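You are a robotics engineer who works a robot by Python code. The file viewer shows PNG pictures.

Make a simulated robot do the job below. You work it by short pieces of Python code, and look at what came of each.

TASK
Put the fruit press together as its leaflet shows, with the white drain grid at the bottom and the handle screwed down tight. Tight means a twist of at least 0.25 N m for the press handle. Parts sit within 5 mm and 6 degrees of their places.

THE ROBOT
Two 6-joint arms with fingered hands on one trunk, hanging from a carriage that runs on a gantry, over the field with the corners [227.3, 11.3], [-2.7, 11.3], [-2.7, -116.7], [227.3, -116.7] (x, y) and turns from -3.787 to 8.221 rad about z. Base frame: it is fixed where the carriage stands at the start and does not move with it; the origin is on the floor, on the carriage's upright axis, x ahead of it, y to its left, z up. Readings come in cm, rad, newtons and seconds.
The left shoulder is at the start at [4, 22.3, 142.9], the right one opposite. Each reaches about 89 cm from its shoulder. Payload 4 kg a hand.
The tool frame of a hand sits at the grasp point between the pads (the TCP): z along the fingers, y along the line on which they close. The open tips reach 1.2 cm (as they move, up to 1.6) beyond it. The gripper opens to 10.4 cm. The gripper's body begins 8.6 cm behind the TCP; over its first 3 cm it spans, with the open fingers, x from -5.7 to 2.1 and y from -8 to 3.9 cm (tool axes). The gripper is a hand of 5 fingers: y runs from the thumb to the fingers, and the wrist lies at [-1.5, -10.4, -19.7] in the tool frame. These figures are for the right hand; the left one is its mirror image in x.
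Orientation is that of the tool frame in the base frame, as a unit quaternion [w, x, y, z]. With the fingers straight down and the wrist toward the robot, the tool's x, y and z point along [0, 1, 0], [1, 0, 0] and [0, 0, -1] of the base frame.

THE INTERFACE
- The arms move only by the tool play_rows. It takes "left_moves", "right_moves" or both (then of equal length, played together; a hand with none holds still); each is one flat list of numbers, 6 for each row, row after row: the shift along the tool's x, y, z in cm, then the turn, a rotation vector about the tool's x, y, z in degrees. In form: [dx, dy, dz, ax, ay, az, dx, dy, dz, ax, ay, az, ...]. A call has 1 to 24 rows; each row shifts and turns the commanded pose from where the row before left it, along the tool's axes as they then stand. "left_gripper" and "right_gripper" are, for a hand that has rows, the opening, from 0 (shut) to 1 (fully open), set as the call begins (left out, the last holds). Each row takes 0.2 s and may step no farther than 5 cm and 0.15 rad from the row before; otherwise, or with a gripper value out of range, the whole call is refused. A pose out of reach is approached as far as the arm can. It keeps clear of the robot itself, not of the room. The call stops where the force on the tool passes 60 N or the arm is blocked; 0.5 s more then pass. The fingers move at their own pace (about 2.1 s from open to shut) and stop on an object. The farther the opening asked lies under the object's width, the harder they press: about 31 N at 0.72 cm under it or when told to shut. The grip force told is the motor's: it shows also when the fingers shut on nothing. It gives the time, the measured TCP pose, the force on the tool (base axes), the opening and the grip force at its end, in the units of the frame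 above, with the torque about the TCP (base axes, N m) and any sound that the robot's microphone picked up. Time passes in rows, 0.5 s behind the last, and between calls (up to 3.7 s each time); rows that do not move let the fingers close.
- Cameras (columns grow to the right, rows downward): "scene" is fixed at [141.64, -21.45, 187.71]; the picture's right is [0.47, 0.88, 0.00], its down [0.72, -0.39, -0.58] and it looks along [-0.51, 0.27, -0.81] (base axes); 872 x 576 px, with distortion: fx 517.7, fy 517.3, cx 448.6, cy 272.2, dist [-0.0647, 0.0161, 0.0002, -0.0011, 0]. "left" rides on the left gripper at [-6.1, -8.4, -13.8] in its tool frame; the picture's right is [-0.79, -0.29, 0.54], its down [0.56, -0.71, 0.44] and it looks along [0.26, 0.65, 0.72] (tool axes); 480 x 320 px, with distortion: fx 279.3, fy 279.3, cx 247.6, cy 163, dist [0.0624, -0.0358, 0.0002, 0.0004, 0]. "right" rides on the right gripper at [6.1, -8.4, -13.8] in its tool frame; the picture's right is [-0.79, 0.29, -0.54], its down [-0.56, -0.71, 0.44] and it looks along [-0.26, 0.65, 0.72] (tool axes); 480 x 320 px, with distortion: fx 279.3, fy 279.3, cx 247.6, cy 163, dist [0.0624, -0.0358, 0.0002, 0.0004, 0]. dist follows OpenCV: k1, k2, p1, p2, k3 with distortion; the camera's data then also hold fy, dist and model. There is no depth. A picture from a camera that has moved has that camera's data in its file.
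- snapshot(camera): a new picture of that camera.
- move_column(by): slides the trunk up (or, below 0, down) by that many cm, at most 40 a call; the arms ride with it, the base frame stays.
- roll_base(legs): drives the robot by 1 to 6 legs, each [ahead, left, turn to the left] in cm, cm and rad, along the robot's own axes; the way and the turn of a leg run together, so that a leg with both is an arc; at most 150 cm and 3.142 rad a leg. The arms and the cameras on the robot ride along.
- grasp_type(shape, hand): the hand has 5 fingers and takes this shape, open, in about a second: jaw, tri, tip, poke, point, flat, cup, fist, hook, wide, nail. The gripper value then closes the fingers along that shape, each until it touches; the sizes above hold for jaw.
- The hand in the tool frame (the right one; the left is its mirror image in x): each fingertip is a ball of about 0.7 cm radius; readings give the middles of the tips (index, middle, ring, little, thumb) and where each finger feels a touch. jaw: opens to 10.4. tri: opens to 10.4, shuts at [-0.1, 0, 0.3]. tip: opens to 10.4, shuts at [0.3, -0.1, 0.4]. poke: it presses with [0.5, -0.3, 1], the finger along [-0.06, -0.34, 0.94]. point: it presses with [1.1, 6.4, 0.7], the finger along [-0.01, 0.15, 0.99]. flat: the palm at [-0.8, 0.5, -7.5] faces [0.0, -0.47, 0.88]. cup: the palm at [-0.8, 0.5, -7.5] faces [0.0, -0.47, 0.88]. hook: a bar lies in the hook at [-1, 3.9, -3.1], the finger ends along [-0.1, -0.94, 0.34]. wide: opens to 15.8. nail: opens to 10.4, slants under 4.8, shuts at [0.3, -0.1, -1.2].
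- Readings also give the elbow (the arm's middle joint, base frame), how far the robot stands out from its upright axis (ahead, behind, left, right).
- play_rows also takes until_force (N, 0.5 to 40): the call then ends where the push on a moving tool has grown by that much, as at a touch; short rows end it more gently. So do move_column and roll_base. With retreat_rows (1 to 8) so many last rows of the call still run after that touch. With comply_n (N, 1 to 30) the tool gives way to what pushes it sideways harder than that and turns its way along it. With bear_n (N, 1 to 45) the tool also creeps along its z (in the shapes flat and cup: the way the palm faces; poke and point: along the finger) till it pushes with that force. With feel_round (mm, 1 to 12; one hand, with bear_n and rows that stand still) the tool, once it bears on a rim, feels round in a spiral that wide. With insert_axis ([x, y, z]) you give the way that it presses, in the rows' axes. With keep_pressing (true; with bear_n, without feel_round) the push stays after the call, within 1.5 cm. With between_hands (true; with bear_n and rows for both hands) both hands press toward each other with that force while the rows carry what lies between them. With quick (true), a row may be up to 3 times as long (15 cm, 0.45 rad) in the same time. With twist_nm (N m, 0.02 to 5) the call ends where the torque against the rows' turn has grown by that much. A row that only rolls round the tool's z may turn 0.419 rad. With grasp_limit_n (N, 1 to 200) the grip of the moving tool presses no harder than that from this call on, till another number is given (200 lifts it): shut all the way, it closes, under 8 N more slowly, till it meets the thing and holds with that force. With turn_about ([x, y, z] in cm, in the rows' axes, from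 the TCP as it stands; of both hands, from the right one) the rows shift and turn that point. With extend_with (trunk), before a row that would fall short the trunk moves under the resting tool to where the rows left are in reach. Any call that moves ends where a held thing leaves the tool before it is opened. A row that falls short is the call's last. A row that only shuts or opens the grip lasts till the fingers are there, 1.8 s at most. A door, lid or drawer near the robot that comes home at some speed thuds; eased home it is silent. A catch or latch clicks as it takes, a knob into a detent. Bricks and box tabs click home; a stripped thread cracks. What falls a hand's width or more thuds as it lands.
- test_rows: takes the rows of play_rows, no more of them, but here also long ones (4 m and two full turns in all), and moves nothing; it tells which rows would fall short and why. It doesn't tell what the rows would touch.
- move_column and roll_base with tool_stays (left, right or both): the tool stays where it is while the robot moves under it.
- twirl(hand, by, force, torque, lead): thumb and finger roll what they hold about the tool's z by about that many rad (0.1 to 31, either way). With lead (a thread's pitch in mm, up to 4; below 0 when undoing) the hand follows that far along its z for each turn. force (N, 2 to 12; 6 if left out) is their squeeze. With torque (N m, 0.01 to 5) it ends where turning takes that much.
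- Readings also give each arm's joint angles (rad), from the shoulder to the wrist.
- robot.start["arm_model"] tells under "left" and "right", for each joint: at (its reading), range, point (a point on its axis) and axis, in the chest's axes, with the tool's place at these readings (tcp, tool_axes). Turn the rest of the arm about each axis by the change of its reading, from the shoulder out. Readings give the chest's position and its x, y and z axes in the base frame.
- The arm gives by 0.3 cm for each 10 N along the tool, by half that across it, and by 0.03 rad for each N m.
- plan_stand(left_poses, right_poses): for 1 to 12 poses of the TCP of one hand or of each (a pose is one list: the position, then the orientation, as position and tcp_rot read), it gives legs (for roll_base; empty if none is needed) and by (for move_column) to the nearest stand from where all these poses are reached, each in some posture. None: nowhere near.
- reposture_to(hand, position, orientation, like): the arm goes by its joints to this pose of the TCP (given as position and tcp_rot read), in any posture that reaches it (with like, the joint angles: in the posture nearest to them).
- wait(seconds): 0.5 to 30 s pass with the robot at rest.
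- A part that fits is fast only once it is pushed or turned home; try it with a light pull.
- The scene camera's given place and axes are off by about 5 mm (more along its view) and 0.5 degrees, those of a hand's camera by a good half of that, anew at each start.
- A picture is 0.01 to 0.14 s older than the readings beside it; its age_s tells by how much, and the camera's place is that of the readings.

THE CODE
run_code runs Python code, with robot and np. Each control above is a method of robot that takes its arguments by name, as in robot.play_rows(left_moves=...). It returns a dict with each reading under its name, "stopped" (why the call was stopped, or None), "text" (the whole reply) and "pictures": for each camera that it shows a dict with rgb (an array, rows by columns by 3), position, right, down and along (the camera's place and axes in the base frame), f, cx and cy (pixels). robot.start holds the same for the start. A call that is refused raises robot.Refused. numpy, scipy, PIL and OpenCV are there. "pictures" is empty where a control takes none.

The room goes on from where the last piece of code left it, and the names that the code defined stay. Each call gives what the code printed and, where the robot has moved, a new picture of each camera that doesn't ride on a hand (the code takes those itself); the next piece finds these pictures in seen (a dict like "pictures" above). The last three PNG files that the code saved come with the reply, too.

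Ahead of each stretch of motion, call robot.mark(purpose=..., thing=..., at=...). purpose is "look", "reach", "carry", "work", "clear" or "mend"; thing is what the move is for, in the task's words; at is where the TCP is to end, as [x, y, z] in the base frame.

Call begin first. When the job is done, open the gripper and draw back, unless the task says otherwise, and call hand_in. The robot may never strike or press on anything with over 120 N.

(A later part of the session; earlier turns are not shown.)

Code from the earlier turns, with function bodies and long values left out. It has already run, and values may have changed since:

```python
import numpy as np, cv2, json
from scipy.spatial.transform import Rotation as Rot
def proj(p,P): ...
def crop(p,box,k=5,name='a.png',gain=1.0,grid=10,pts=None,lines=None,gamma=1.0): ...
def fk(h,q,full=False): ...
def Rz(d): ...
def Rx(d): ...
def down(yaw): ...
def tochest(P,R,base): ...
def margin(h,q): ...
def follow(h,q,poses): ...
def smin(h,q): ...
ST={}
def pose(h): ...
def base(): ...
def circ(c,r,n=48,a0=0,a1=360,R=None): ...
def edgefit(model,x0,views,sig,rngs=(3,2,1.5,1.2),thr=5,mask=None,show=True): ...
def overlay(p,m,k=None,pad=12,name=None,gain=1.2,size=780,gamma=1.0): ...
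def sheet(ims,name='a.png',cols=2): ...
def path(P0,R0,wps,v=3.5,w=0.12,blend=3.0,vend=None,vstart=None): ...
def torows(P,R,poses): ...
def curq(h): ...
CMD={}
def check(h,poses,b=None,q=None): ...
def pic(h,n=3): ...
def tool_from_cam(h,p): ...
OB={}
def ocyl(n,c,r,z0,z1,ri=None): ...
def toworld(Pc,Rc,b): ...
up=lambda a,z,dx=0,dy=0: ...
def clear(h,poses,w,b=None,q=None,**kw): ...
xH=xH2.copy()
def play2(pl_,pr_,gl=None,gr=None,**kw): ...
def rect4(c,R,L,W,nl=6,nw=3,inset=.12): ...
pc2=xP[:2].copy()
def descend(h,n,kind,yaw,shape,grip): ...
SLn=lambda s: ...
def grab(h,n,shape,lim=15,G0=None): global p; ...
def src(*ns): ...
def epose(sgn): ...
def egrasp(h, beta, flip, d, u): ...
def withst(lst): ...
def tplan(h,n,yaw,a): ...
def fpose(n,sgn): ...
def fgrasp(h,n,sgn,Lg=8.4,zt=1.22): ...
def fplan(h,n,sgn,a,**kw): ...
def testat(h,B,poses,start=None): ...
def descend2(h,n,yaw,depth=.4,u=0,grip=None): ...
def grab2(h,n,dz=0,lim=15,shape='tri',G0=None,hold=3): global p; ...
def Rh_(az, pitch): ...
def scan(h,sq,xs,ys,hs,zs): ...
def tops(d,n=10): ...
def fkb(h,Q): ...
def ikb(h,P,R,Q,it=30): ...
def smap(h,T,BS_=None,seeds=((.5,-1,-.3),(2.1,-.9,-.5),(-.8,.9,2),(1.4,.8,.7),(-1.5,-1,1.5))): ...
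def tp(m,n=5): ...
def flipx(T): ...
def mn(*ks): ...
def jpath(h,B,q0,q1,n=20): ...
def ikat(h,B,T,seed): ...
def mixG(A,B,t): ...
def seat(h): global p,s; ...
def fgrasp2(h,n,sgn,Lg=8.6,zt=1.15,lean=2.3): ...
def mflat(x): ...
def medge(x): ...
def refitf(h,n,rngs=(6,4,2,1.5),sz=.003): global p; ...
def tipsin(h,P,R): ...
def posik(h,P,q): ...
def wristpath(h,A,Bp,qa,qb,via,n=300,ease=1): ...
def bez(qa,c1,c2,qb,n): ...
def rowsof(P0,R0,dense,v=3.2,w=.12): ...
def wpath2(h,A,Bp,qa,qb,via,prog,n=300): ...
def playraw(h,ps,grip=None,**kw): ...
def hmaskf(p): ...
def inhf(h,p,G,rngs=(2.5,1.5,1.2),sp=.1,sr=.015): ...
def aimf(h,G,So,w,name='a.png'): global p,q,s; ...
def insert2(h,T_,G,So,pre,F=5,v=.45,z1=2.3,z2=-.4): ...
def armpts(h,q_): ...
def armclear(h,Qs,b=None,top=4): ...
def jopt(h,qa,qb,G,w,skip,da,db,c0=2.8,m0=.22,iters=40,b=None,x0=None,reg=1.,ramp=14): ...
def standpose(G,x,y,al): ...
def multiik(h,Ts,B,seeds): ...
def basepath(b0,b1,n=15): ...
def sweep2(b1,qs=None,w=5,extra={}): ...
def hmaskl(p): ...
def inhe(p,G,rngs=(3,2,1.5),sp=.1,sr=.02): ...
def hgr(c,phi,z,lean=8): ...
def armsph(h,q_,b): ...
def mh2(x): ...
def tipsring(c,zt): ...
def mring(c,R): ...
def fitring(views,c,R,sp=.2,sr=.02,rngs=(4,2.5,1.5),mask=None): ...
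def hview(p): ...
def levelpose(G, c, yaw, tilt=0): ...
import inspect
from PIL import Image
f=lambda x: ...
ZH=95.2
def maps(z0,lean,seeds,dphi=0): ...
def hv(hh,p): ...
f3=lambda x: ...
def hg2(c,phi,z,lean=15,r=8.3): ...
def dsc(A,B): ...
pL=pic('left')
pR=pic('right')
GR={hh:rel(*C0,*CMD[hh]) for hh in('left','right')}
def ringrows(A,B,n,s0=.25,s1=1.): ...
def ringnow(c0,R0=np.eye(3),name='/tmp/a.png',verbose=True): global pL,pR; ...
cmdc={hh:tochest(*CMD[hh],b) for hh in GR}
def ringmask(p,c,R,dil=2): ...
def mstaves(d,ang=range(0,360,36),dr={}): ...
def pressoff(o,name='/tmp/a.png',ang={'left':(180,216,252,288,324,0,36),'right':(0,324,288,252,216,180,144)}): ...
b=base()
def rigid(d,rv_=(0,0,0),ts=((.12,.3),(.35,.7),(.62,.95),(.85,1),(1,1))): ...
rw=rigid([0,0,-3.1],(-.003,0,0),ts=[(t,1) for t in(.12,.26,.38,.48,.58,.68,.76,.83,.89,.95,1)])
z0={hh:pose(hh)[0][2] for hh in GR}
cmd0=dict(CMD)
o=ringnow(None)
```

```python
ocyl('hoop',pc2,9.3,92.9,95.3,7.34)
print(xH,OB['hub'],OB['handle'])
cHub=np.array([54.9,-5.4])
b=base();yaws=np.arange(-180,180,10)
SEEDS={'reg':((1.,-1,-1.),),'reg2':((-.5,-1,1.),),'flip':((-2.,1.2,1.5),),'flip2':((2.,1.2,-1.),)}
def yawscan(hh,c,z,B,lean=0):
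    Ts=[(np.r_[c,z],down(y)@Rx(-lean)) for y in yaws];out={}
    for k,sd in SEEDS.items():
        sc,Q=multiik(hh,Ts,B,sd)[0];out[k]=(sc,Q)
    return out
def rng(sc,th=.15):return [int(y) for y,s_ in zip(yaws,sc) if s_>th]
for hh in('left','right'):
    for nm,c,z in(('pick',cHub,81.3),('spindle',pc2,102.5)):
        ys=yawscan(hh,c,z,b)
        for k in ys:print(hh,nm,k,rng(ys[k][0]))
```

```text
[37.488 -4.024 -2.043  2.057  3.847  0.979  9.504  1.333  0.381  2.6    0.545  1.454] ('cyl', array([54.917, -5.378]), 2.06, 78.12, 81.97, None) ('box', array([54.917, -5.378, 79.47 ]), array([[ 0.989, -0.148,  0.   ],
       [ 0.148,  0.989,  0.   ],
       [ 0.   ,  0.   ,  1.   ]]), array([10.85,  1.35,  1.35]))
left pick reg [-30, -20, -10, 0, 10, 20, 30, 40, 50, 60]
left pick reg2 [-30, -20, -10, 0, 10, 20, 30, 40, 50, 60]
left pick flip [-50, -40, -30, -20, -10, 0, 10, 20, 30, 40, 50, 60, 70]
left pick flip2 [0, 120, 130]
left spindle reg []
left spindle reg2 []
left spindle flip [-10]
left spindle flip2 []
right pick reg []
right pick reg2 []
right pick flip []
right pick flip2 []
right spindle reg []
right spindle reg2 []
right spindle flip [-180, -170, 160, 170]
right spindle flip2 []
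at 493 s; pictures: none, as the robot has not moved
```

```python
import time
t0=time.time()
FW,LT=np.meshgrid(np.arange(34,80,3.),np.arange(-6,56,3.),indexing='ij');FW=FW.ravel();LT=LT.ravel()
yr=np.arange(-180,180,10)
def scan(hh,dz,seed):
    S=np.zeros((len(FW),len(yr)));sg=1 if hh=='left' else -1
    for j,y in enumerate(yr):
        P=np.c_[FW,sg*LT,np.full(len(FW),dz)];R=np.tile(down(y),(len(FW),1,1));best=-np.ones(len(FW))
        for sd in seed:
            sc,Q=ikb(hh,P,R,np.tile([0,.4,1.2,*sd],(len(P),1)),it=20);ok=np.sign(Q[:,4])==np.sign(sd[1]);best=np.maximum(best,np.where(ok,sc,-1))
        S[:,j]=best
    return S
def longest(m):
    mm=np.r_[m,m];best=(0,0);c=0
    for i,v in enumerate(mm):
        c=c+1 if v else 0
        if c>best[0]:best=(min(c,36),i)
    return best[0],yr[(best[1]-best[0]+1)%36],yr[best[1]%36]
for z0 in(142.8,152.8):
    S=scan('left',102-z0,((1.,-1,-1.),(-.5,-1,1.)))
    L=[longest(s_>.15) for s_ in S];n_=np.array([l[0] for l in L])
    print(z0,'reg');print('      ',' '.join('%3d'%l for l in np.unique(LT)))
    for fw in np.unique(FW):print('%5.0f '%fw,' '.join('%3d'%v for v in n_[FW==fw]))
    globals()['S%d'%z0]=S
print(time.time()-t0)
```

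```text
142.8 reg
        -6  -3   0   3   6   9  12  15  18  21  24  27  30  33  36  39  42  45  48  51  54
   34    0   0   0   0   0   0   0   0   0   2   3   5   6   8   6   8   7   5   4   5   4
   37    0   0   0   0   0   0   0   0   3   6   6   7  14  20  19  10   8   7   5   5   5
   40    0   0   0   0   0   0   0   1   3   6   9  11  14  19  19  19  19   9   7   6   6
   43    0   0   0   0   0   0   0   1   3   6   9  11  14  19  18  18  18  18  19  19  18
   46    0   0   0   0   0   0   0   2   5   6   9  11  13  18  19  19  19  19  18  18  19
   49    0   0   0   0   0   0   1   3   5   7   9  11  14  18  18  18  18  18  19  19  20
   52    0   0   0   0   0   0   1   4   5   8  10  12  16  18  18  18  19  19  19  20  20
   55    0   0   0   0   0   0   3   5   7   8  10  12  19  19  19  19  19  21  21  22  20
   58    0   0   0   0   0   3   4   6   8  10  11  14  20  20  21  21  22  21  20  18  17
   61    0   0   0   0   0   5   7   9  10  12  13  16  22  22  21  20  20  18  17  15  14
   64    0   0   0   0   1   4   6   7   9  11  13  19  19  18  18  17  16  15  14  13  11
   67    0   0   0   0   0   2   5   6   7   9  11  17  16  16  15  14  13  12  11   9   7
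   70    0   0   0   0   0   2   4   5   7   9  11  13  13  12  11  11  10   8   6   4   0
   73    0   0   0   0   0   1   2   4   5   8   9   9   9   8   8   7   5   1   0   0   0
   76    0   0   0   0   0   0   0   1   3   4   4   3   3   0   0   0   0   0   0   0   0
   79    0   0   0   0   0   0   0   0   0   0   0   0   0   0   0   0   0   0   0   0   0
152.8 reg
        -6  -3   0   3   6   9  12  15  18  21  24  27  30  33  36  39  42  45  48  51  54
   34    0   0   0   0   0   0   0   4   6   8  11  13  15  22  23  23  23  23  23  23  23
   37    0   0   0   0   0   0   1   5   7   8  10  13  16  22  22  22  22  22  22  22  23
   40    0   0   0   0   0   0   2   5   7   9  10  13  16  22  22  22  22  22  22  23  23
   43    0   0   0   0   0   0   3   5   7   9  11  13  17  22  22  22  22  23  23  24  24
   46    0   0   0   0   0   0   4   6   7   9  11  14  18  22  22  22  23  23  24  26  23
   49    0   0   0   0   0   0   5   7   9  10  12  15  23  23  23  23  25  25  24  22  21
   52    0   0   0   0   0   4   7   8  10  12  13  15  24  26  27  26  24  23  21  20  17
   55    0   0   0   0   0   6   8  10  11  13  14  17  24  24  23  22  21  19  18  16  15
   58    0   0   0   0   0   4   6   8  10  11  13  17  21  20  19  19  18  17  15  14  12
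   61    0   0   0   0   0   3   5   6   8  10  12  17  18  17  17  15  14  14  12  11   8
   64    0   0   0   0   1   3   4   6   8   9  11  15  14  14  13  13  12  10   9   7   3
   67    0   0   0   0   0   1   3   4   6   8  12  11  11  10  10   9   7   6   2   0   0
   70    0   0   0   0   0   0   1   3   5   8   8   7   7   6   4   3   0   0   0   0   0
   73    0   0   0   0   0   0   0   0   0   0   0   0   0   0   0   0   0   0   0   0   0
   76    0   0   0   0   0   0   0   0   0   0   0   0   0   0   0   0   0   0   0   0   0
   79    0   0   0   0   0   0   0   0   0   0   0   0   0   0   0   0   0   0   0   0   0
15.403503894805908
at 493 s; pictures: none, as the robot has not moved
```

```python
def standfor(fw,lt,H):return (*(pc2-Rz(H)[:2,:2]@[fw,lt]),H,base()[3])
for fw,lt,H in((58,36,80),(55,33,80),(55,36,75),(58,33,75),(52,36,70),(58,36,70)):
    B=standfor(fw,lt,H);i=np.argmin(np.hypot(FW-fw,LT-lt));L=longest(S142[i]>.15)
    ys=yawscan('left',cHub,81.2,B)['reg'][0]
    print(np.round(B,1),'spindle yaw',L[1]+H,L[2]+H,'pick',rng(ys,.17)[0:1],rng(ys,.17)[-1:],ys.max().round(2))
B=standfor(57,35,76);print(B)
q=ikat('left',B,(np.r_[pc2,102],down(70)),[.3,.4,1.2,0,-1.3,0])
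for sg in(1,-1):
    q_=q.copy()
    for y in range(70,70+sg*130,sg*10):
        qs,ok=follow('left',q_,[tochest(np.r_[pc2,102],down(y),B)])
        if not ok:break
        q_=qs[-1];print(y,q_.round(2),round(margin('left',q_),2),round(smin('left',q_),2))
```

```text
[ 98.7 -53.5  80.  142.7] spindle yaw -10 190 pick [-180] [170] 0.79
[ 96.3 -50.   80.  142.7] spindle yaw 0 180 pick [-180] [170] 0.8
[ 93.9 -52.6  75.  142.7] spindle yaw -5 175 pick [-180] [170] 0.79
[ 90.2 -54.7  75.  142.7] spindle yaw -15 175 pick [-180] [170] 0.78
[ 89.4 -51.3  70.  142.7] spindle yaw -10 160 pick [-180] [170] 0.73
[ 87.4 -57.   70.  142.7] spindle yaw -20 180 pick [-180] [170] 0.79
(np.float64(93.53012154906361), np.float64(-53.91172646902413), 76, 142.73)
70 [ 0.31  0.27  1.68  0.33 -1.35 -0.07] 0.66 0.45
80 [ 0.31  0.21  1.68  0.16 -1.34  0.09] 0.62 0.46
90 [ 0.31  0.16  1.67  0.   -1.35  0.25] 0.56 0.46
100 [ 0.32  0.11  1.64 -0.15 -1.37  0.4 ] 0.51 0.47
110 [ 0.34  0.06  1.6  -0.29 -1.39  0.56] 0.46 0.47
120 [ 0.37  0.02  1.54 -0.41 -1.43  0.72] 0.42 0.47
130 [ 0.4  -0.01  1.48 -0.52 -1.48  0.89] 0.39 0.48
140 [ 0.44 -0.03  1.41 -0.6  -1.54  1.05] 0.37 0.47
150 [ 0.49 -0.05  1.32 -0.66 -1.61  1.21] 0.36 0.45
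160 [ 0.54 -0.05  1.23 -0.69 -1.68  1.38] 0.33 0.42
170 [ 0.6  -0.06  1.14 -0.7  -1.76  1.55] 0.25 0.39
180 [ 0.66 -0.05  1.03 -0.69 -1.83  1.72] 0.18 0.36
190 [ 0.72 -0.05  0.92 -0.64 -1.89  1.89] 0.11 0.31
70 [ 0.31  0.27  1.68  0.33 -1.35 -0.07] 0.66 0.45
60 [ 0.33  0.32  1.66  0.48 -1.36 -0.23] 0.65 0.45
50 [ 0.35  0.36  1.63  0.63 -1.38 -0.4 ] 0.62 0.44
40 [ 0.39  0.39  1.57  0.76 -1.43 -0.58] 0.58 0.42
30 [ 0.44  0.41  1.5   0.86 -1.49 -0.76] 0.52 0.39
20 [ 0.5   0.41  1.42  0.93 -1.57 -0.94] 0.44 0.36
10 [ 0.57  0.4   1.32  0.97 -1.66 -1.12] 0.35 0.33
0 [ 0.64  0.38  1.2   0.97 -1.75 -1.31] 0.26 0.29
-10 [ 0.72  0.36  1.07  0.94 -1.83 -1.5 ] 0.17 0.24
-20 [ 0.81  0.33  0.93  0.88 -1.9  -1.7 ] 0.1 0.2
-30 [ 0.91  0.3   0.75  0.79 -1.95 -1.92] 0.06 0.14
-40 [ 1.05  0.26  0.48  0.65 -1.93 -2.16] 0.07 0.05
at 493 s; pictures: none, as the robot has not moved
```

```python
robot.mark(purpose='clear',thing='hoop',at=[65.0,9.9,102.0])
for hh in GR:CMD[hh]=(cmd0[hh][0]+[0,0,-2.8],rw[hh][-1][1])
rw=rigid([0,0,6.8],ts=[(t,1) for t in(0,0,0,.04,.14,.34,.6,.83,.95,1)])
r=play2(rw['left'],rw['right'],2.5/10.4,2.5/10.4)
pL=pic('left');pR=pic('right');s=pic('scene');sv=SLn(s)
c0=np.r_[pc2,95.25]
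for nm,vs in(('left',[hv('left',pL)]),('right',[hv('right',pR)]),('scene',[sv]),('both',[hv('left',pL),hv('right',pR)])):
    c1,R1=fitring(vs,c0,np.eye(3),sp=.3,sr=.05,rngs=(3,2,1.5));print(nm,c1,R1[:,2])
sheet([overlay(pL,mring(c1,R1),pad=50,gain=1.5),overlay(pR,mring(c1,R1),pad=50)],'/tmp/a.png')
```

```text
left t 496.9 P [ 65.04   9.74 101.82] yaw -0.3 z-axis [ 0.262  0.015 -0.965] F [-0.2, 0.2, 0.0] T [0.0, 0.01, -0.01] w 2.7 g 0.0 stopped: None
    left joints allow a turn about the tool's z of: [0.349, -0.524]
    right joints allow a turn about the tool's z of: [1.222, -0.698]
right t 496.9 P [ 81.75   9.79 101.7 ] yaw -179.4 z-axis [-0.264  0.016 -0.964] F [0.9, 0.2, 0.3] T [0.02, 0.02, 0.01] w 2.4 g 0.0 stopped: None
    left joints allow a turn about the tool's z of: [0.349, -0.524]
    right joints allow a turn about the tool's z of: [1.222, -0.698]
n [90] med 0.2260406980225204 x [73.315 10.006 95.425 -0.001  0.004]
left [73.315 10.006 95.425] [0.004 0.001 1.   ]
n [93] med 0.16858541126428578 x [73.433  9.891 95.443 -0.    -0.006]
right [73.433  9.891 95.443] [-0.006  0.     1.   ]
n [125] med 0.3377165681419532 x [73.599  9.909 95.752  0.018 -0.012]
scene [73.599  9.909 95.752] [-0.012 -0.018  1.   ]
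n [89, 90] med 0.37058202022805625 x [73.361  9.962 95.371 -0.002  0.002]
both [73.361  9.962 95.371] [0.002 0.002 1.   ]
at 497 s; pictures: scene, a.png
```

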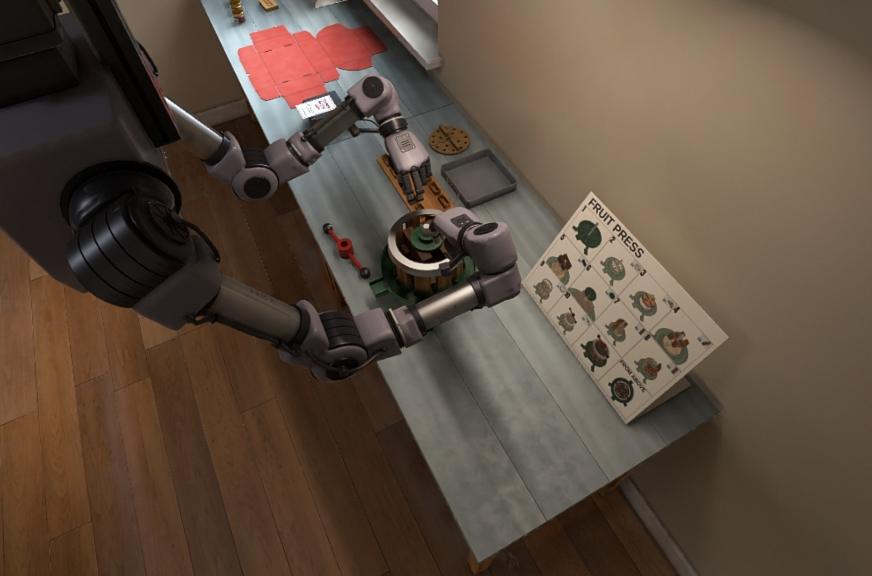

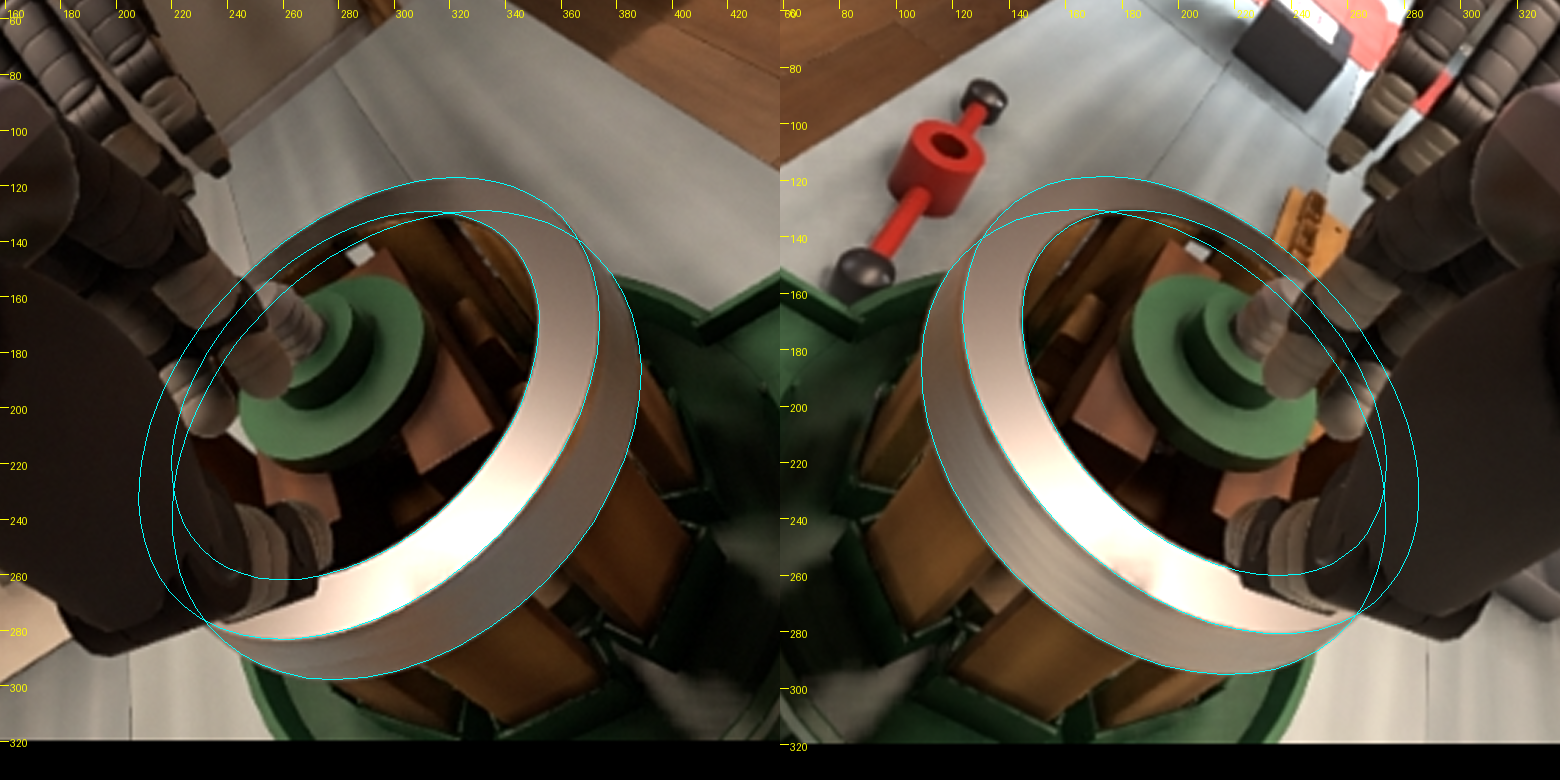

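```python
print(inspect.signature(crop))
pL=pic('left',8);pR=pic('right',8)
cL,RL=fitring([hv('left',pL)],c0,np.eye(3),sp=.3,sr=.05,rngs=(3,2,1.5));cR,RRr=fitring([hv('right',pR)],c0,np.eye(3),sp=.3,sr=.05,rngs=(3,2,1.5))
ims=[]
for p_,box,c_ in((pL,(270,112,360,172),cL),(pR,(135,112,225,172),cR)):
    ims.append(crop(p_,box,9,None,2.2,gamma=.6))
for p_,box,c_ in((pL,(270,112,360,172),cL),(pR,(135,112,225,172),cR)):
    ims.append(crop(p_,box,9,None,2.2,gamma=.6,lines=[circ(c_,7.34,90),circ(c_-[0,0,.5],7.34,90)]))
sheet(ims,'/tmp/a.png')
```

```text
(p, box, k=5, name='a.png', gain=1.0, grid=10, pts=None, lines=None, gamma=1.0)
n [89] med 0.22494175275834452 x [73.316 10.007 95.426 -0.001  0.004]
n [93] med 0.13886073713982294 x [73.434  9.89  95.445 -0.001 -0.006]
at 497 s; pictures: a.png
```

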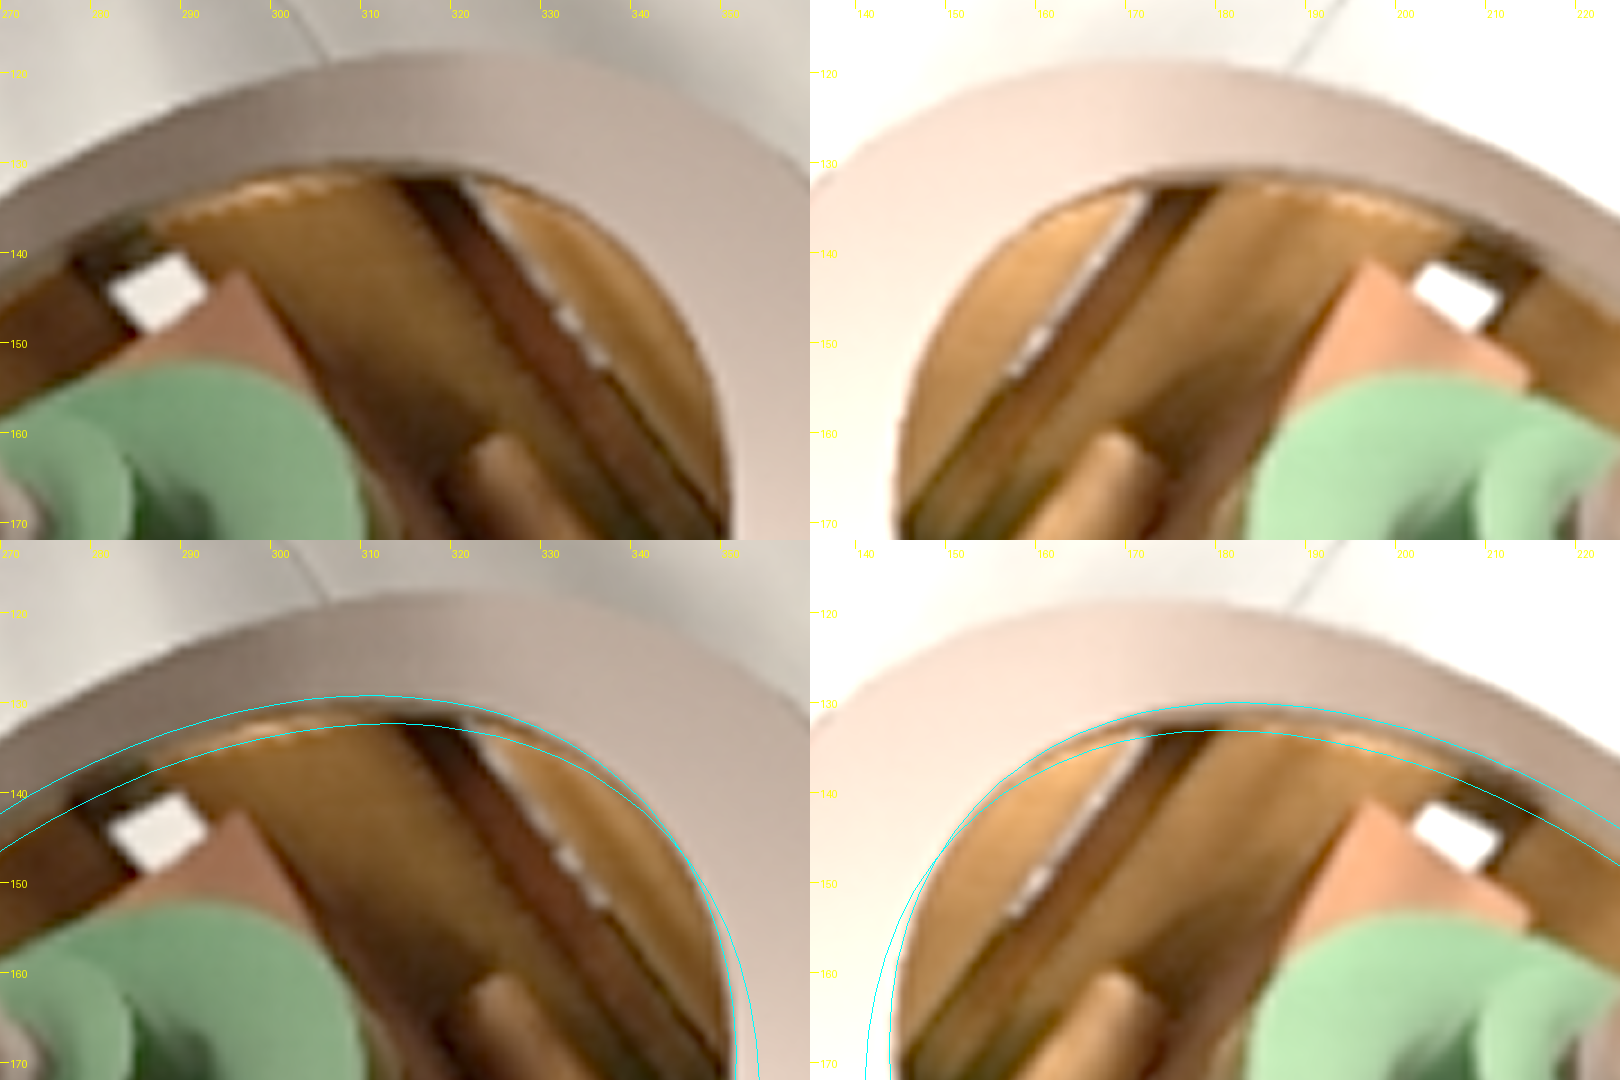

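```python
robot.mark(purpose='work',thing='hoop',at=[63.2,9.86,95.7])
pr={}
for hh,p_,c_,phi in(('left',pL,cL,180),('right',pR,cR,0)):
    A=tool_from_cam(hh,p_);A=(A[0],CMD[hh][1]);CMD[hh]=A
    tip=np.array(ST[hh+'_fingertips'],float)[:2].mean(0);tgt=c_+8.15*Rz(phi)[:,0]+[0,0,.68];Pt=tgt-A[1]@tip;print(hh,A[0],Pt,ST[hh+'_fingertips'][:2])
    o_=[]
    for dz,s_ in((5.3,.2),(4.2,.55),(2.8,.85),(1.5,1),(.7,1),(.3,1),(.05,1),(-.15,1),(-.35,1),(-.55,1),(-.75,1),(-.9,1)):
        P=A[0]+(Pt-A[0])*s_;P[2]=Pt[2]+dz;o_.append((P,A[1]))
    pr[hh]=o_;globals()['Pt'+hh]=Pt
r=play2(pr['left'],pr['right'],until_force=12)
pL=pic('left');pR=pic('right')
for nm,vs in(('left',[hv('left',pL)]),('right',[hv('right',pR)]),('both',[hv('left',pL),hv('right',pR)])):
    c1,R1=fitring(vs,c0,np.eye(3),sp=.3,sr=.05,rngs=(3,2,1.5));print(nm,c1,R1[:,2])
sheet([overlay(pL,mring(c1,R1),pad=30,gain=1.8),overlay(pR,mring(c1,R1),pad=30,gain=1.4)],'/tmp/a.png')
```

```text
left [ 65.153   9.91  101.766] [63.208  9.835 96.035] [[-0.67, 1.9, 0.44], [1.0, 1.92, 0.44]]
right [ 81.858   9.918 101.647] [83.596  9.76  95.962] [[0.73, 2.04, 0.4], [-1.01, 1.93, 0.33]]
left t 501.1 P [63.04  9.84 95.99] yaw -0.4 z-axis [ 0.269  0.016 -0.963] F [-0.6, 0.3, 1.4] T [0.0, -0.04, 0.02] w 2.71 g 0.0 stopped: stopped in row 12 (left hand): the force on the tool changed by as much as was asked; the commanded pose now lies on the row's line, as far along as the tool got
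    left_touch: [-, [0.53, 1.64, 1.26], -, -, -]
    right_touch: [-, [-0.63, 1.88, 1.2], -, -, -]
    left joints allow a turn about the tool's z of: [0.524, -0.873]
    right joints allow a turn about the tool's z of: [1.396, -1.047]
    stopped in row 12 (left hand): the force on the tool changed by as much as was asked; the commanded pose now lies on the row's line, as far along as the tool got
right t 501.1 P [83.44  9.76 95.94] yaw -179.5 z-axis [-0.269  0.013 -0.963] F [0.2, 1.4, 1.6] T [0.01, 0.04, -0.01] w 2.4 g 0.1 stopped: stopped in row 12 (left hand): the force on the tool changed by as much as was asked; the commanded pose now lies on the row's line, as far along as the tool got
    left_touch: [-, [0.53, 1.64, 1.26], -, -, -]
    right_touch: [-, [-0.63, 1.88, 1.2], -, -, -]
    left joints allow a turn about the tool's z of: [0.524, -0.873]
    right joints allow a turn about the tool's z of: [1.396, -1.047]
    stopped in row 12 (left hand): the force on the tool changed by as much as was asked; the commanded pose now lies on the row's line, as far along as the tool got
n [75] med 0.1759533505199964 x [73.093 10.016 95.527  0.009  0.006]
left [73.093 10.016 95.527] [ 0.006 -0.009  1.   ]
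n [75] med 0.14867368641224749 x [73.59   9.915 95.477  0.008 -0.009]
right [73.59   9.915 95.477] [-0.009 -0.008  1.   ]
n [75, 72] med 0.2360594553745676 x [73.381  9.963 95.317  0.001  0.   ]
both [73.381  9.963 95.317] [ 0.    -0.001  1.   ]
at 501 s; pictures: scene, a.png
```

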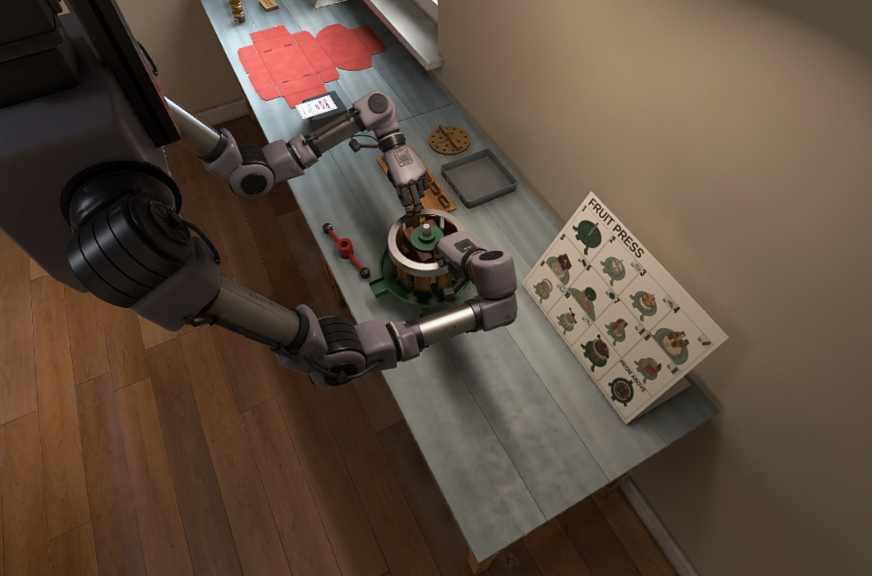

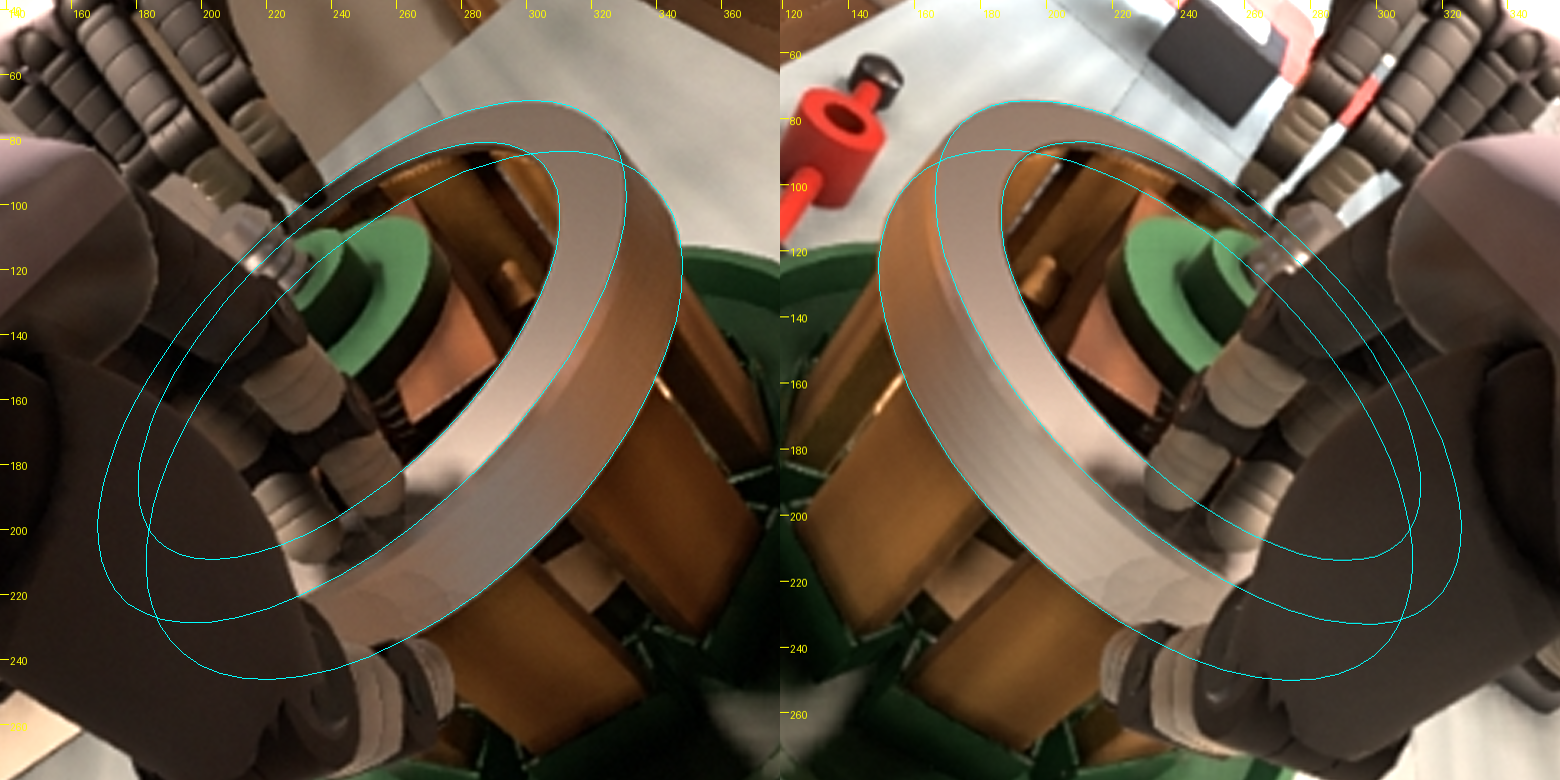

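```python
s=pic('scene',16)
ims=[crop(s,(540,298,600,358),13,None,1.6),crop(s,(570,325,630,385),13,None,1.6)]
sheet(ims,'/tmp/a.png')
import os;print([x for x in os.listdir('.') if x.endswith('png')][:60]);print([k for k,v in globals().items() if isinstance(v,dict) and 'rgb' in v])
```

```text
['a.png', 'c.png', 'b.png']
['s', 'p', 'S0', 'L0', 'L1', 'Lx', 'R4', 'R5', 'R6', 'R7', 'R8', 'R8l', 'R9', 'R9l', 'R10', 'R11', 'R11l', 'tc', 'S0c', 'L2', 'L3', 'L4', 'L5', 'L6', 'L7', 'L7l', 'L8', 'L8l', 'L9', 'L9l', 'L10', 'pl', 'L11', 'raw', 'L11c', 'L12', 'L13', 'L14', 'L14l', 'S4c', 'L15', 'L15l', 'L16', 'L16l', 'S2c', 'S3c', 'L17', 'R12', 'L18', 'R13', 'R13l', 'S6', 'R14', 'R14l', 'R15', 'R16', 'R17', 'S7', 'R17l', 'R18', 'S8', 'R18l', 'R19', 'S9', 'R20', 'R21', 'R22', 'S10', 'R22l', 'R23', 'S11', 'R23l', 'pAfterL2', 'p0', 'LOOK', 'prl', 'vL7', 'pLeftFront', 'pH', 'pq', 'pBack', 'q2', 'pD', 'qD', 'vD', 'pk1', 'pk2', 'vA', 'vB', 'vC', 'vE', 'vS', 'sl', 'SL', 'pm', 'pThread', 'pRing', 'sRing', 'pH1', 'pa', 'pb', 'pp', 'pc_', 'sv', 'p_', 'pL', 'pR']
at 501 s; pictures: a.png
```

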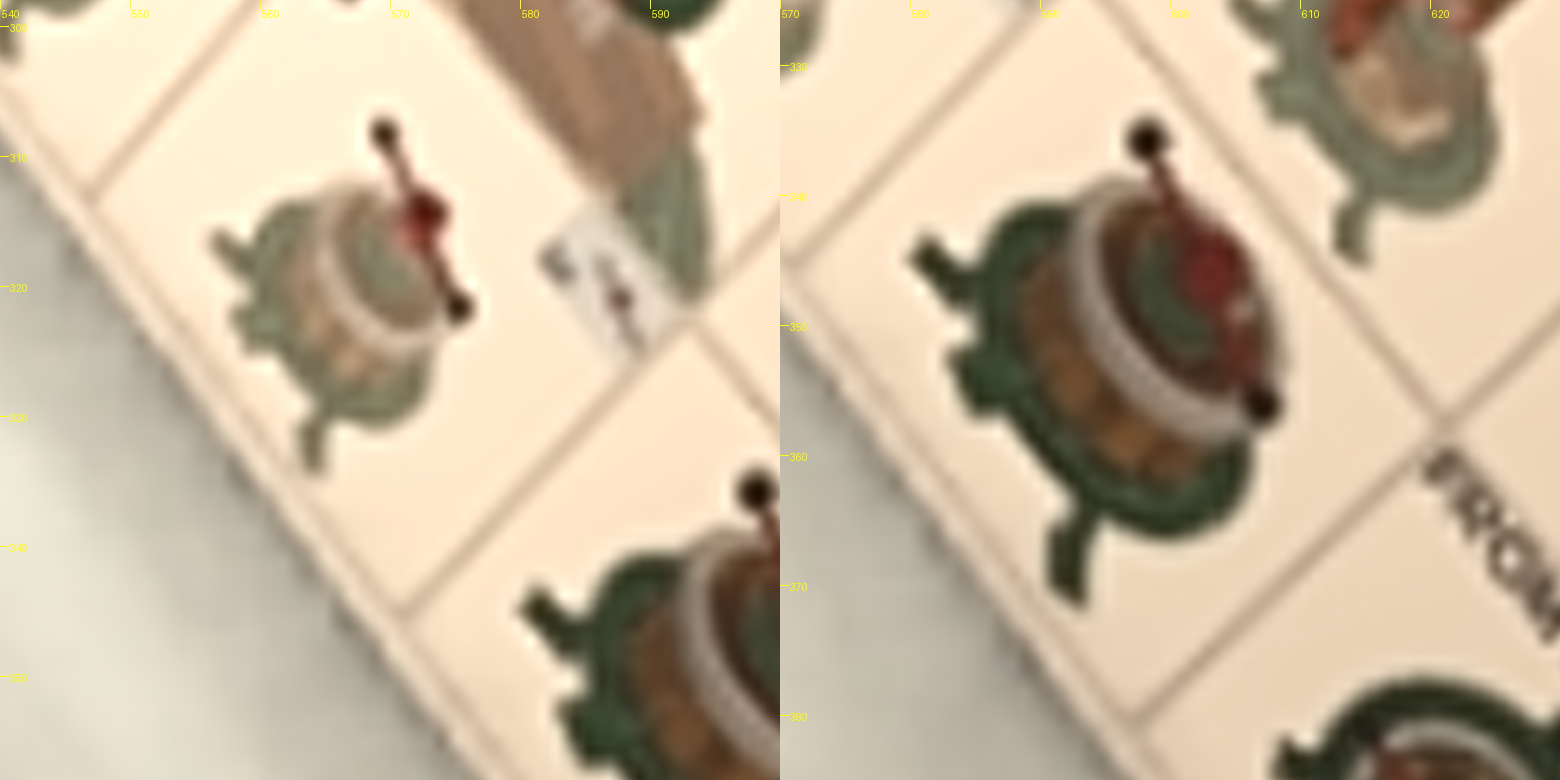

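```python
names=['L0','L1','Lx','R4','R5','R6','R7','R8','R9','R10','R11','LOOK','pH1','pa','pb','pp']
ims=[]
from PIL import ImageDraw
for n_ in names:
    im=Image.fromarray(np.clip(globals()[n_]['rgb'],0,255).astype(np.uint8)).resize((390,260));ImageDraw.Draw(im).text((4,4),n_,fill=(255,255,0));ims.append(im)
sheet(ims,'/tmp/a.png',4)
```

```text
at 501 s; pictures: a.png
```

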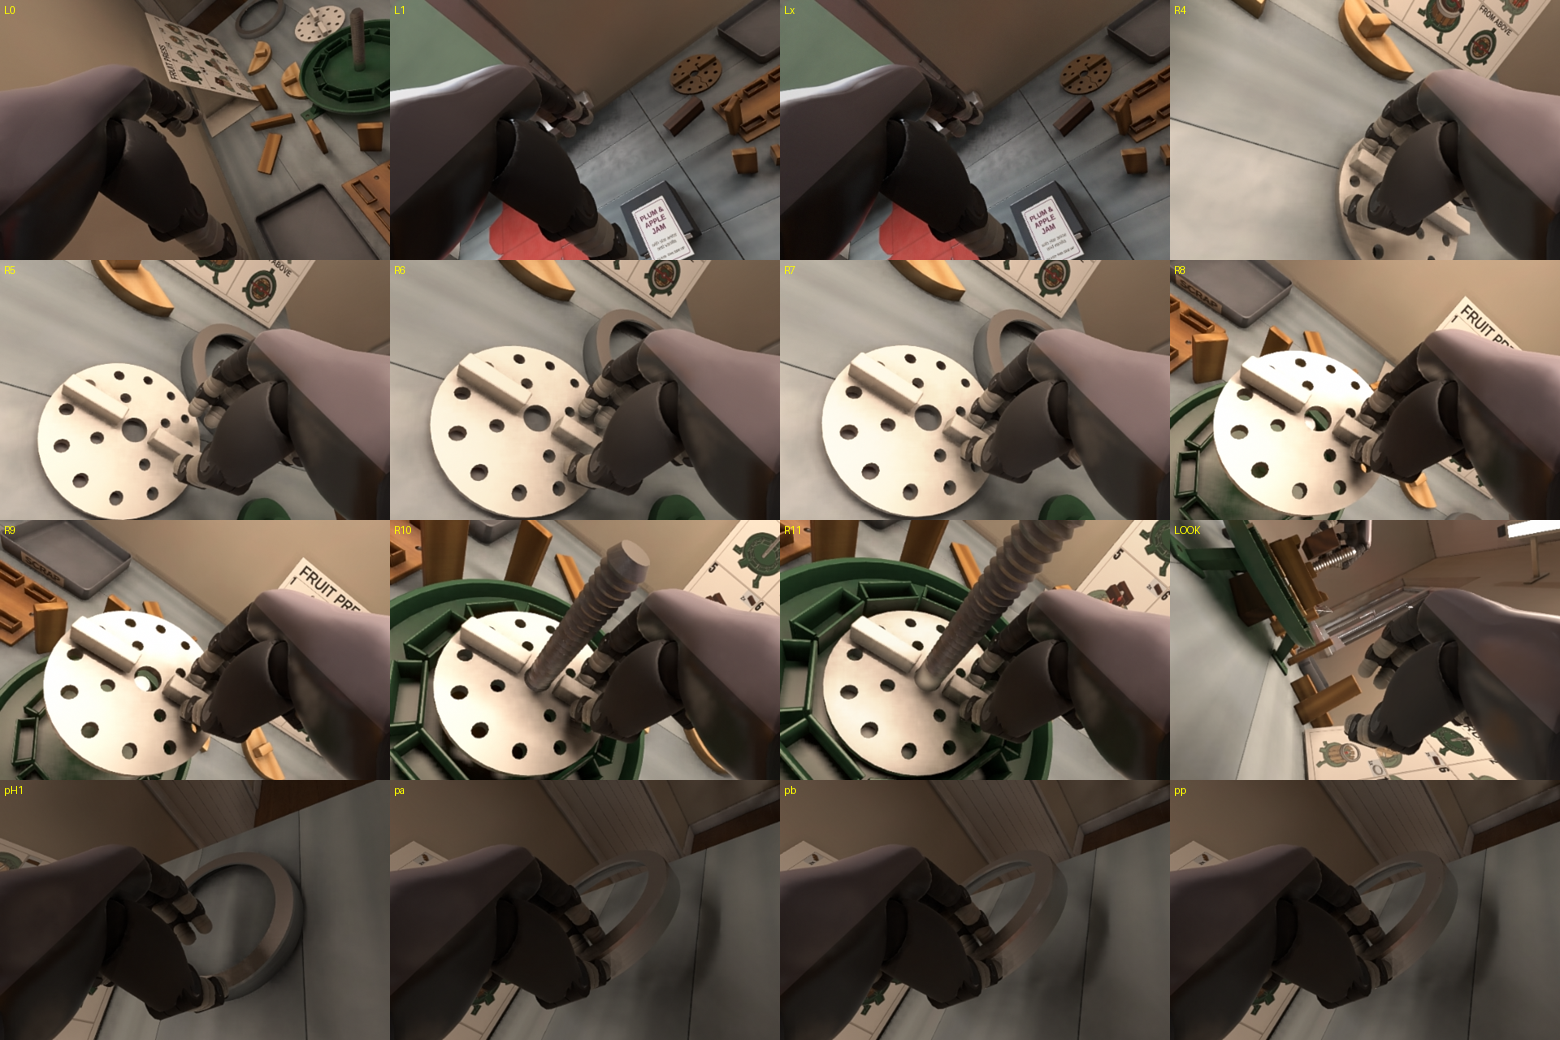

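```python
o_=OB['leaflet'];print(o_)
k_=o_[3].argmin();nL=o_[2][:,k_];nL=nL*np.sign(-nL[1]);p0L=o_[1]+nL*min(o_[3][k_],.3)
def hit(p,uv):
    from scipy.optimize import fsolve
    ex=np.array([1,0,0.]);ex=ex-nL*(ex@nL);ex/=np.linalg.norm(ex);ey=np.cross(nL,ex)
    a=fsolve(lambda a:proj(p,(p0L+a[0]*ex+a[1]*ey)[None])[0]-uv,[0,0]);return p0L+a[0]*ex+a[1]*ey,ex,ey
sv=SLn(s);Xf,ex,ey=hit(sv,np.array([597,351.]));X10=hit(sv,np.array([569,319.]))[0];print(Xf,X10,ex,ey)
cands=[]
for n_,v in list(globals().items()):
    if isinstance(v,dict) and 'rgb' in v and v['rgb'].shape[1]==480:
        for nm,X in(('f',Xf),('10',X10)):
            if (X-v['position'])@v['along']<5:continue
            u=proj(v,np.array([X,X+ex,X+ey]))
            if 10<u[0,0]<470 and 10<u[0,1]<310:
                a=abs(np.cross(u[1]-u[0],u[2]-u[0]))**.5;px=v['rgb'][int(u[0,1])-25:int(u[0,1])+25,max(int(u[0,0])-25,0):int(u[0,0])+25]
                if px.size and px.mean()>90:cands.append((round(a,1),n_,nm))
cands.sort(reverse=True);print(cands[:20])
ims=[]
for a,n_,nm in cands[:8]:
    v=globals()[n_];X={'f':Xf,'10':X10}[nm];g=np.linspace(-5,5,390);G_=X+g[None,:,None]*ex-g[:,None,None]*ey
    u=proj(v,G_.reshape(-1,3)).reshape(390,390,2).astype(np.float32);im=cv2.remap(np.clip(v['rgb'],0,255).astype(np.uint8),u[...,0],u[...,1],cv2.INTER_LANCZOS4);im=Image.fromarray(im);ImageDraw.Draw(im).text((4,4),n_,fill=(0,0,255));ims.append(im)
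sheet(ims,'/tmp/a.png',4)
```

```text
('box', array([106. ,  37.6,  91.8]), array([[ 1.   ,  0.   ,  0.   ],
       [ 0.   ,  0.498, -0.867],
       [ 0.   ,  0.867,  0.498]]), array([21.  , 15.25,  0.3 ]))
[111.494  32.72   83.91 ] [101.52   32.352  83.27 ] [1. 0. 0.] [-0.     0.498  0.867]
[(np.float64(7.3), 'L3', '10'), (np.float64(6.8), 'pThread', '10'), (np.float64(5.9), 'L17', '10'), (np.float64(5.8), 'pk1', '10'), (np.float64(5.5), 'pk1', 'f'), (np.float64(3.4), 'pAfterL2', '10'), (np.float64(2.2), 'L0', '10'), (np.float64(1.9), 'L0', 'f')]
at 501 s; pictures: a.png
```

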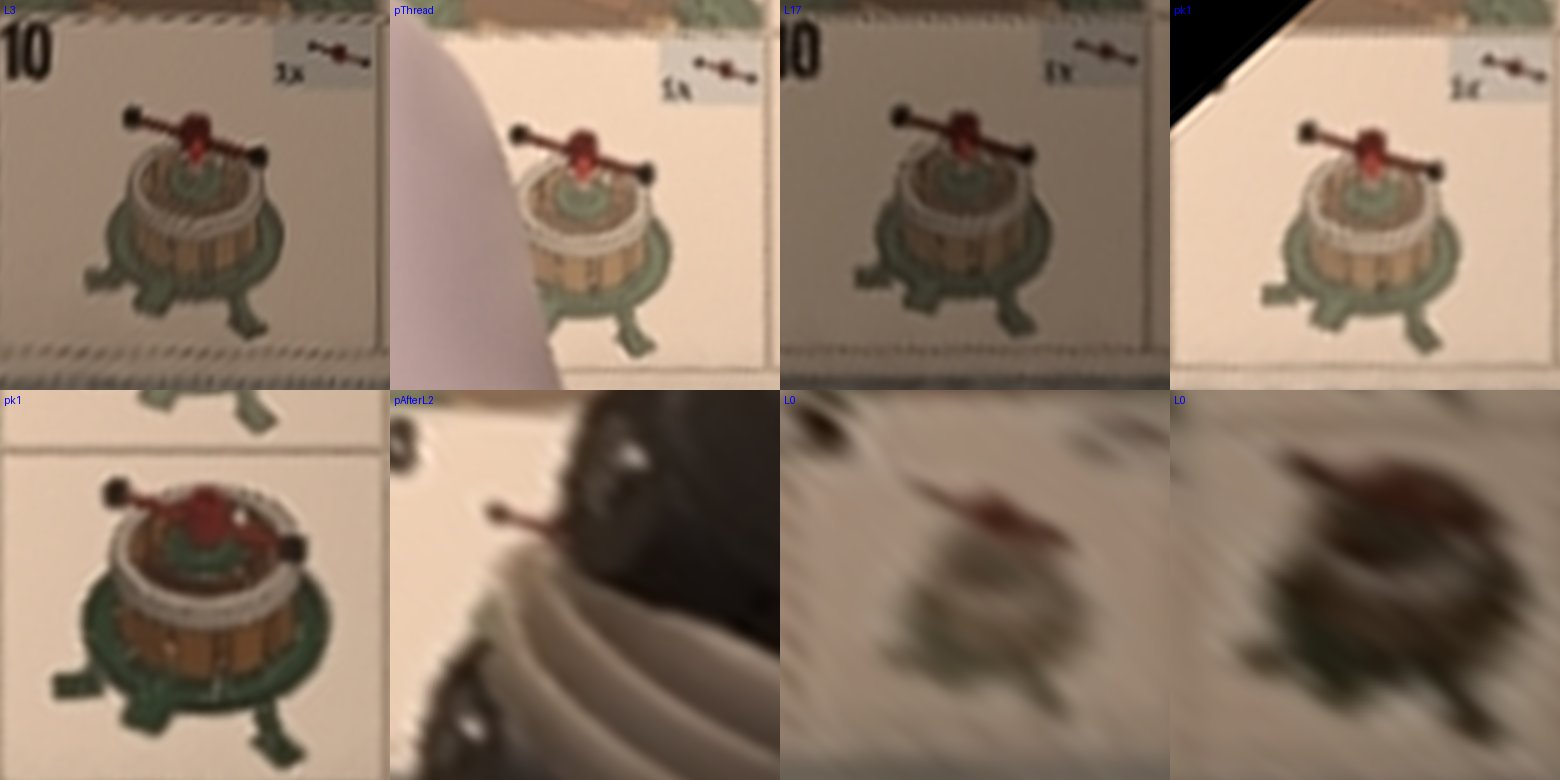

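```python
b=base();BS_=(93.5,-53.9,76,b[3])
for hh in GR:CMD[hh]=(pose(hh)[0],pr[hh][-1][1])
A=CMD['left'];HVh=(np.r_[cHub+[0,-.3],87.5],down(58))
wl=[up(A,3.2,-.3),(np.r_[59.5,4.5,100.0],down(12)@Rx(-10)),(np.r_[55.8,-3.2,95.],down(42)@Rx(-3)),HVh]
rl=path(*A,wl,v=3.3,w=.12,blend=2.5);rr_=path(*CMD['right'],[up(CMD['right'],3.5,.3),up(CMD['right'],8,5,-2)],v=2.5,blend=2)
print(len(rl),len(rr_),check('left',rl),check('right',rr_))
qs,_=follow('left',curq('left'),[tochest(*T,b) for T in rl])
print(clear('left',rl[1:],6),armclear('left',qs),clear('right',rr_[1:],2.5))
q=qs[-1];o_=[]
for B in basepath(b,BS_):
    q=ikat('left',B,HVh,q);o_.append((round(margin('left',q),2),round(smin('left',q),2),armclear('left',[q],b=B)[0]))
print(o_[::2],q)
qr=follow('right',curq('right'),[tochest(*T,b) for T in rr_])[0][-1];sweep2(BS_,qs={'right':qr},w=2.5);print(toworld(*fk('right',qr),BS_)[0])
n=max(len(rl),len(rr_));print(robot.test_rows(left_moves=torows(*A,rl),right_moves=torows(*CMD['right'],rr_+[rr_[-1]]*(n-len(rr_))))['text'])
```

```text
12 6 (True, (np.float64(0.22), np.float64(0.32), array([-0.342, -0.155,  2.013,  0.252, -1.15 , -0.696]))) (True, (np.float64(0.29), np.float64(0.39), array([ 0.37 ,  0.296,  1.36 , -1.943,  1.714,  1.655])))
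[(3.82, 'hoop', 'index', 0), (4.22, 'k180', 'middle', 0), (4.34, 'k216', 'index', 0), (4.66, 'hub', 'middle', 10)] [(20.22, 'hoop', 0), (21.09, 'k180', 0), (21.61, 'k144', 0), (21.77, 'handle', 11)] [(3.15, 'hoop', 'index', 0), (3.55, 'k0', 'index', 0), (4.28, 'k324', 'index', 0), (4.39, 'k36', 'middle', 0)]
[(np.float64(0.25), np.float64(0.4), (21.77, 'handle', 0)), (np.float64(0.42), np.float64(0.39), (21.85, 'handle', 0)), (np.float64(0.54), np.float64(0.39), (21.93, 'handle', 0)), (np.float64(0.57), np.float64(0.38), (22.0, 'handle', 0)), (np.float64(0.63), np.float64(0.36), (22.06, 'handle', 0)), (np.float64(0.69), np.float64(0.34), (22.08, 'handle', 0)), (np.float64(0.77), np.float64(0.29), (22.07, 'handle', 0)), (np.float64(0.81), np.float64(0.25), (22.01, 'handle', 0))] [-0.343  0.814  1.652  1.04  -0.668 -0.397]
left [(-1.26, 'boss', 'middle', 3), (-1.24, 'spindle', 'ring', 4)] (6.72, 'spindle', 0)
right [(8.94, 'hoop', 'middle', 0), (9.66, 'k0', 'middle', 0)] (27.39, 'hoop', 0)
[120.597 -11.527 103.94 ]
every row is in reach
left fingertips at the last pose, as now bent (base frame): [[56.6, -4.5, 87.0], [55.1, -3.7, 87.0], [52.3, -5.0, 93.0], [50.8, -4.4, 93.6], [53.8, -7.6, 87.1]]
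right fingertips at the last pose, as now bent (base frame): [[86.4, 6.9, 103.9], [86.3, 8.6, 104.0], [90.5, 10.1, 109.0], [91.0, 11.7, 109.6], [90.2, 7.6, 103.0]]
at 501 s; pictures: scene
```

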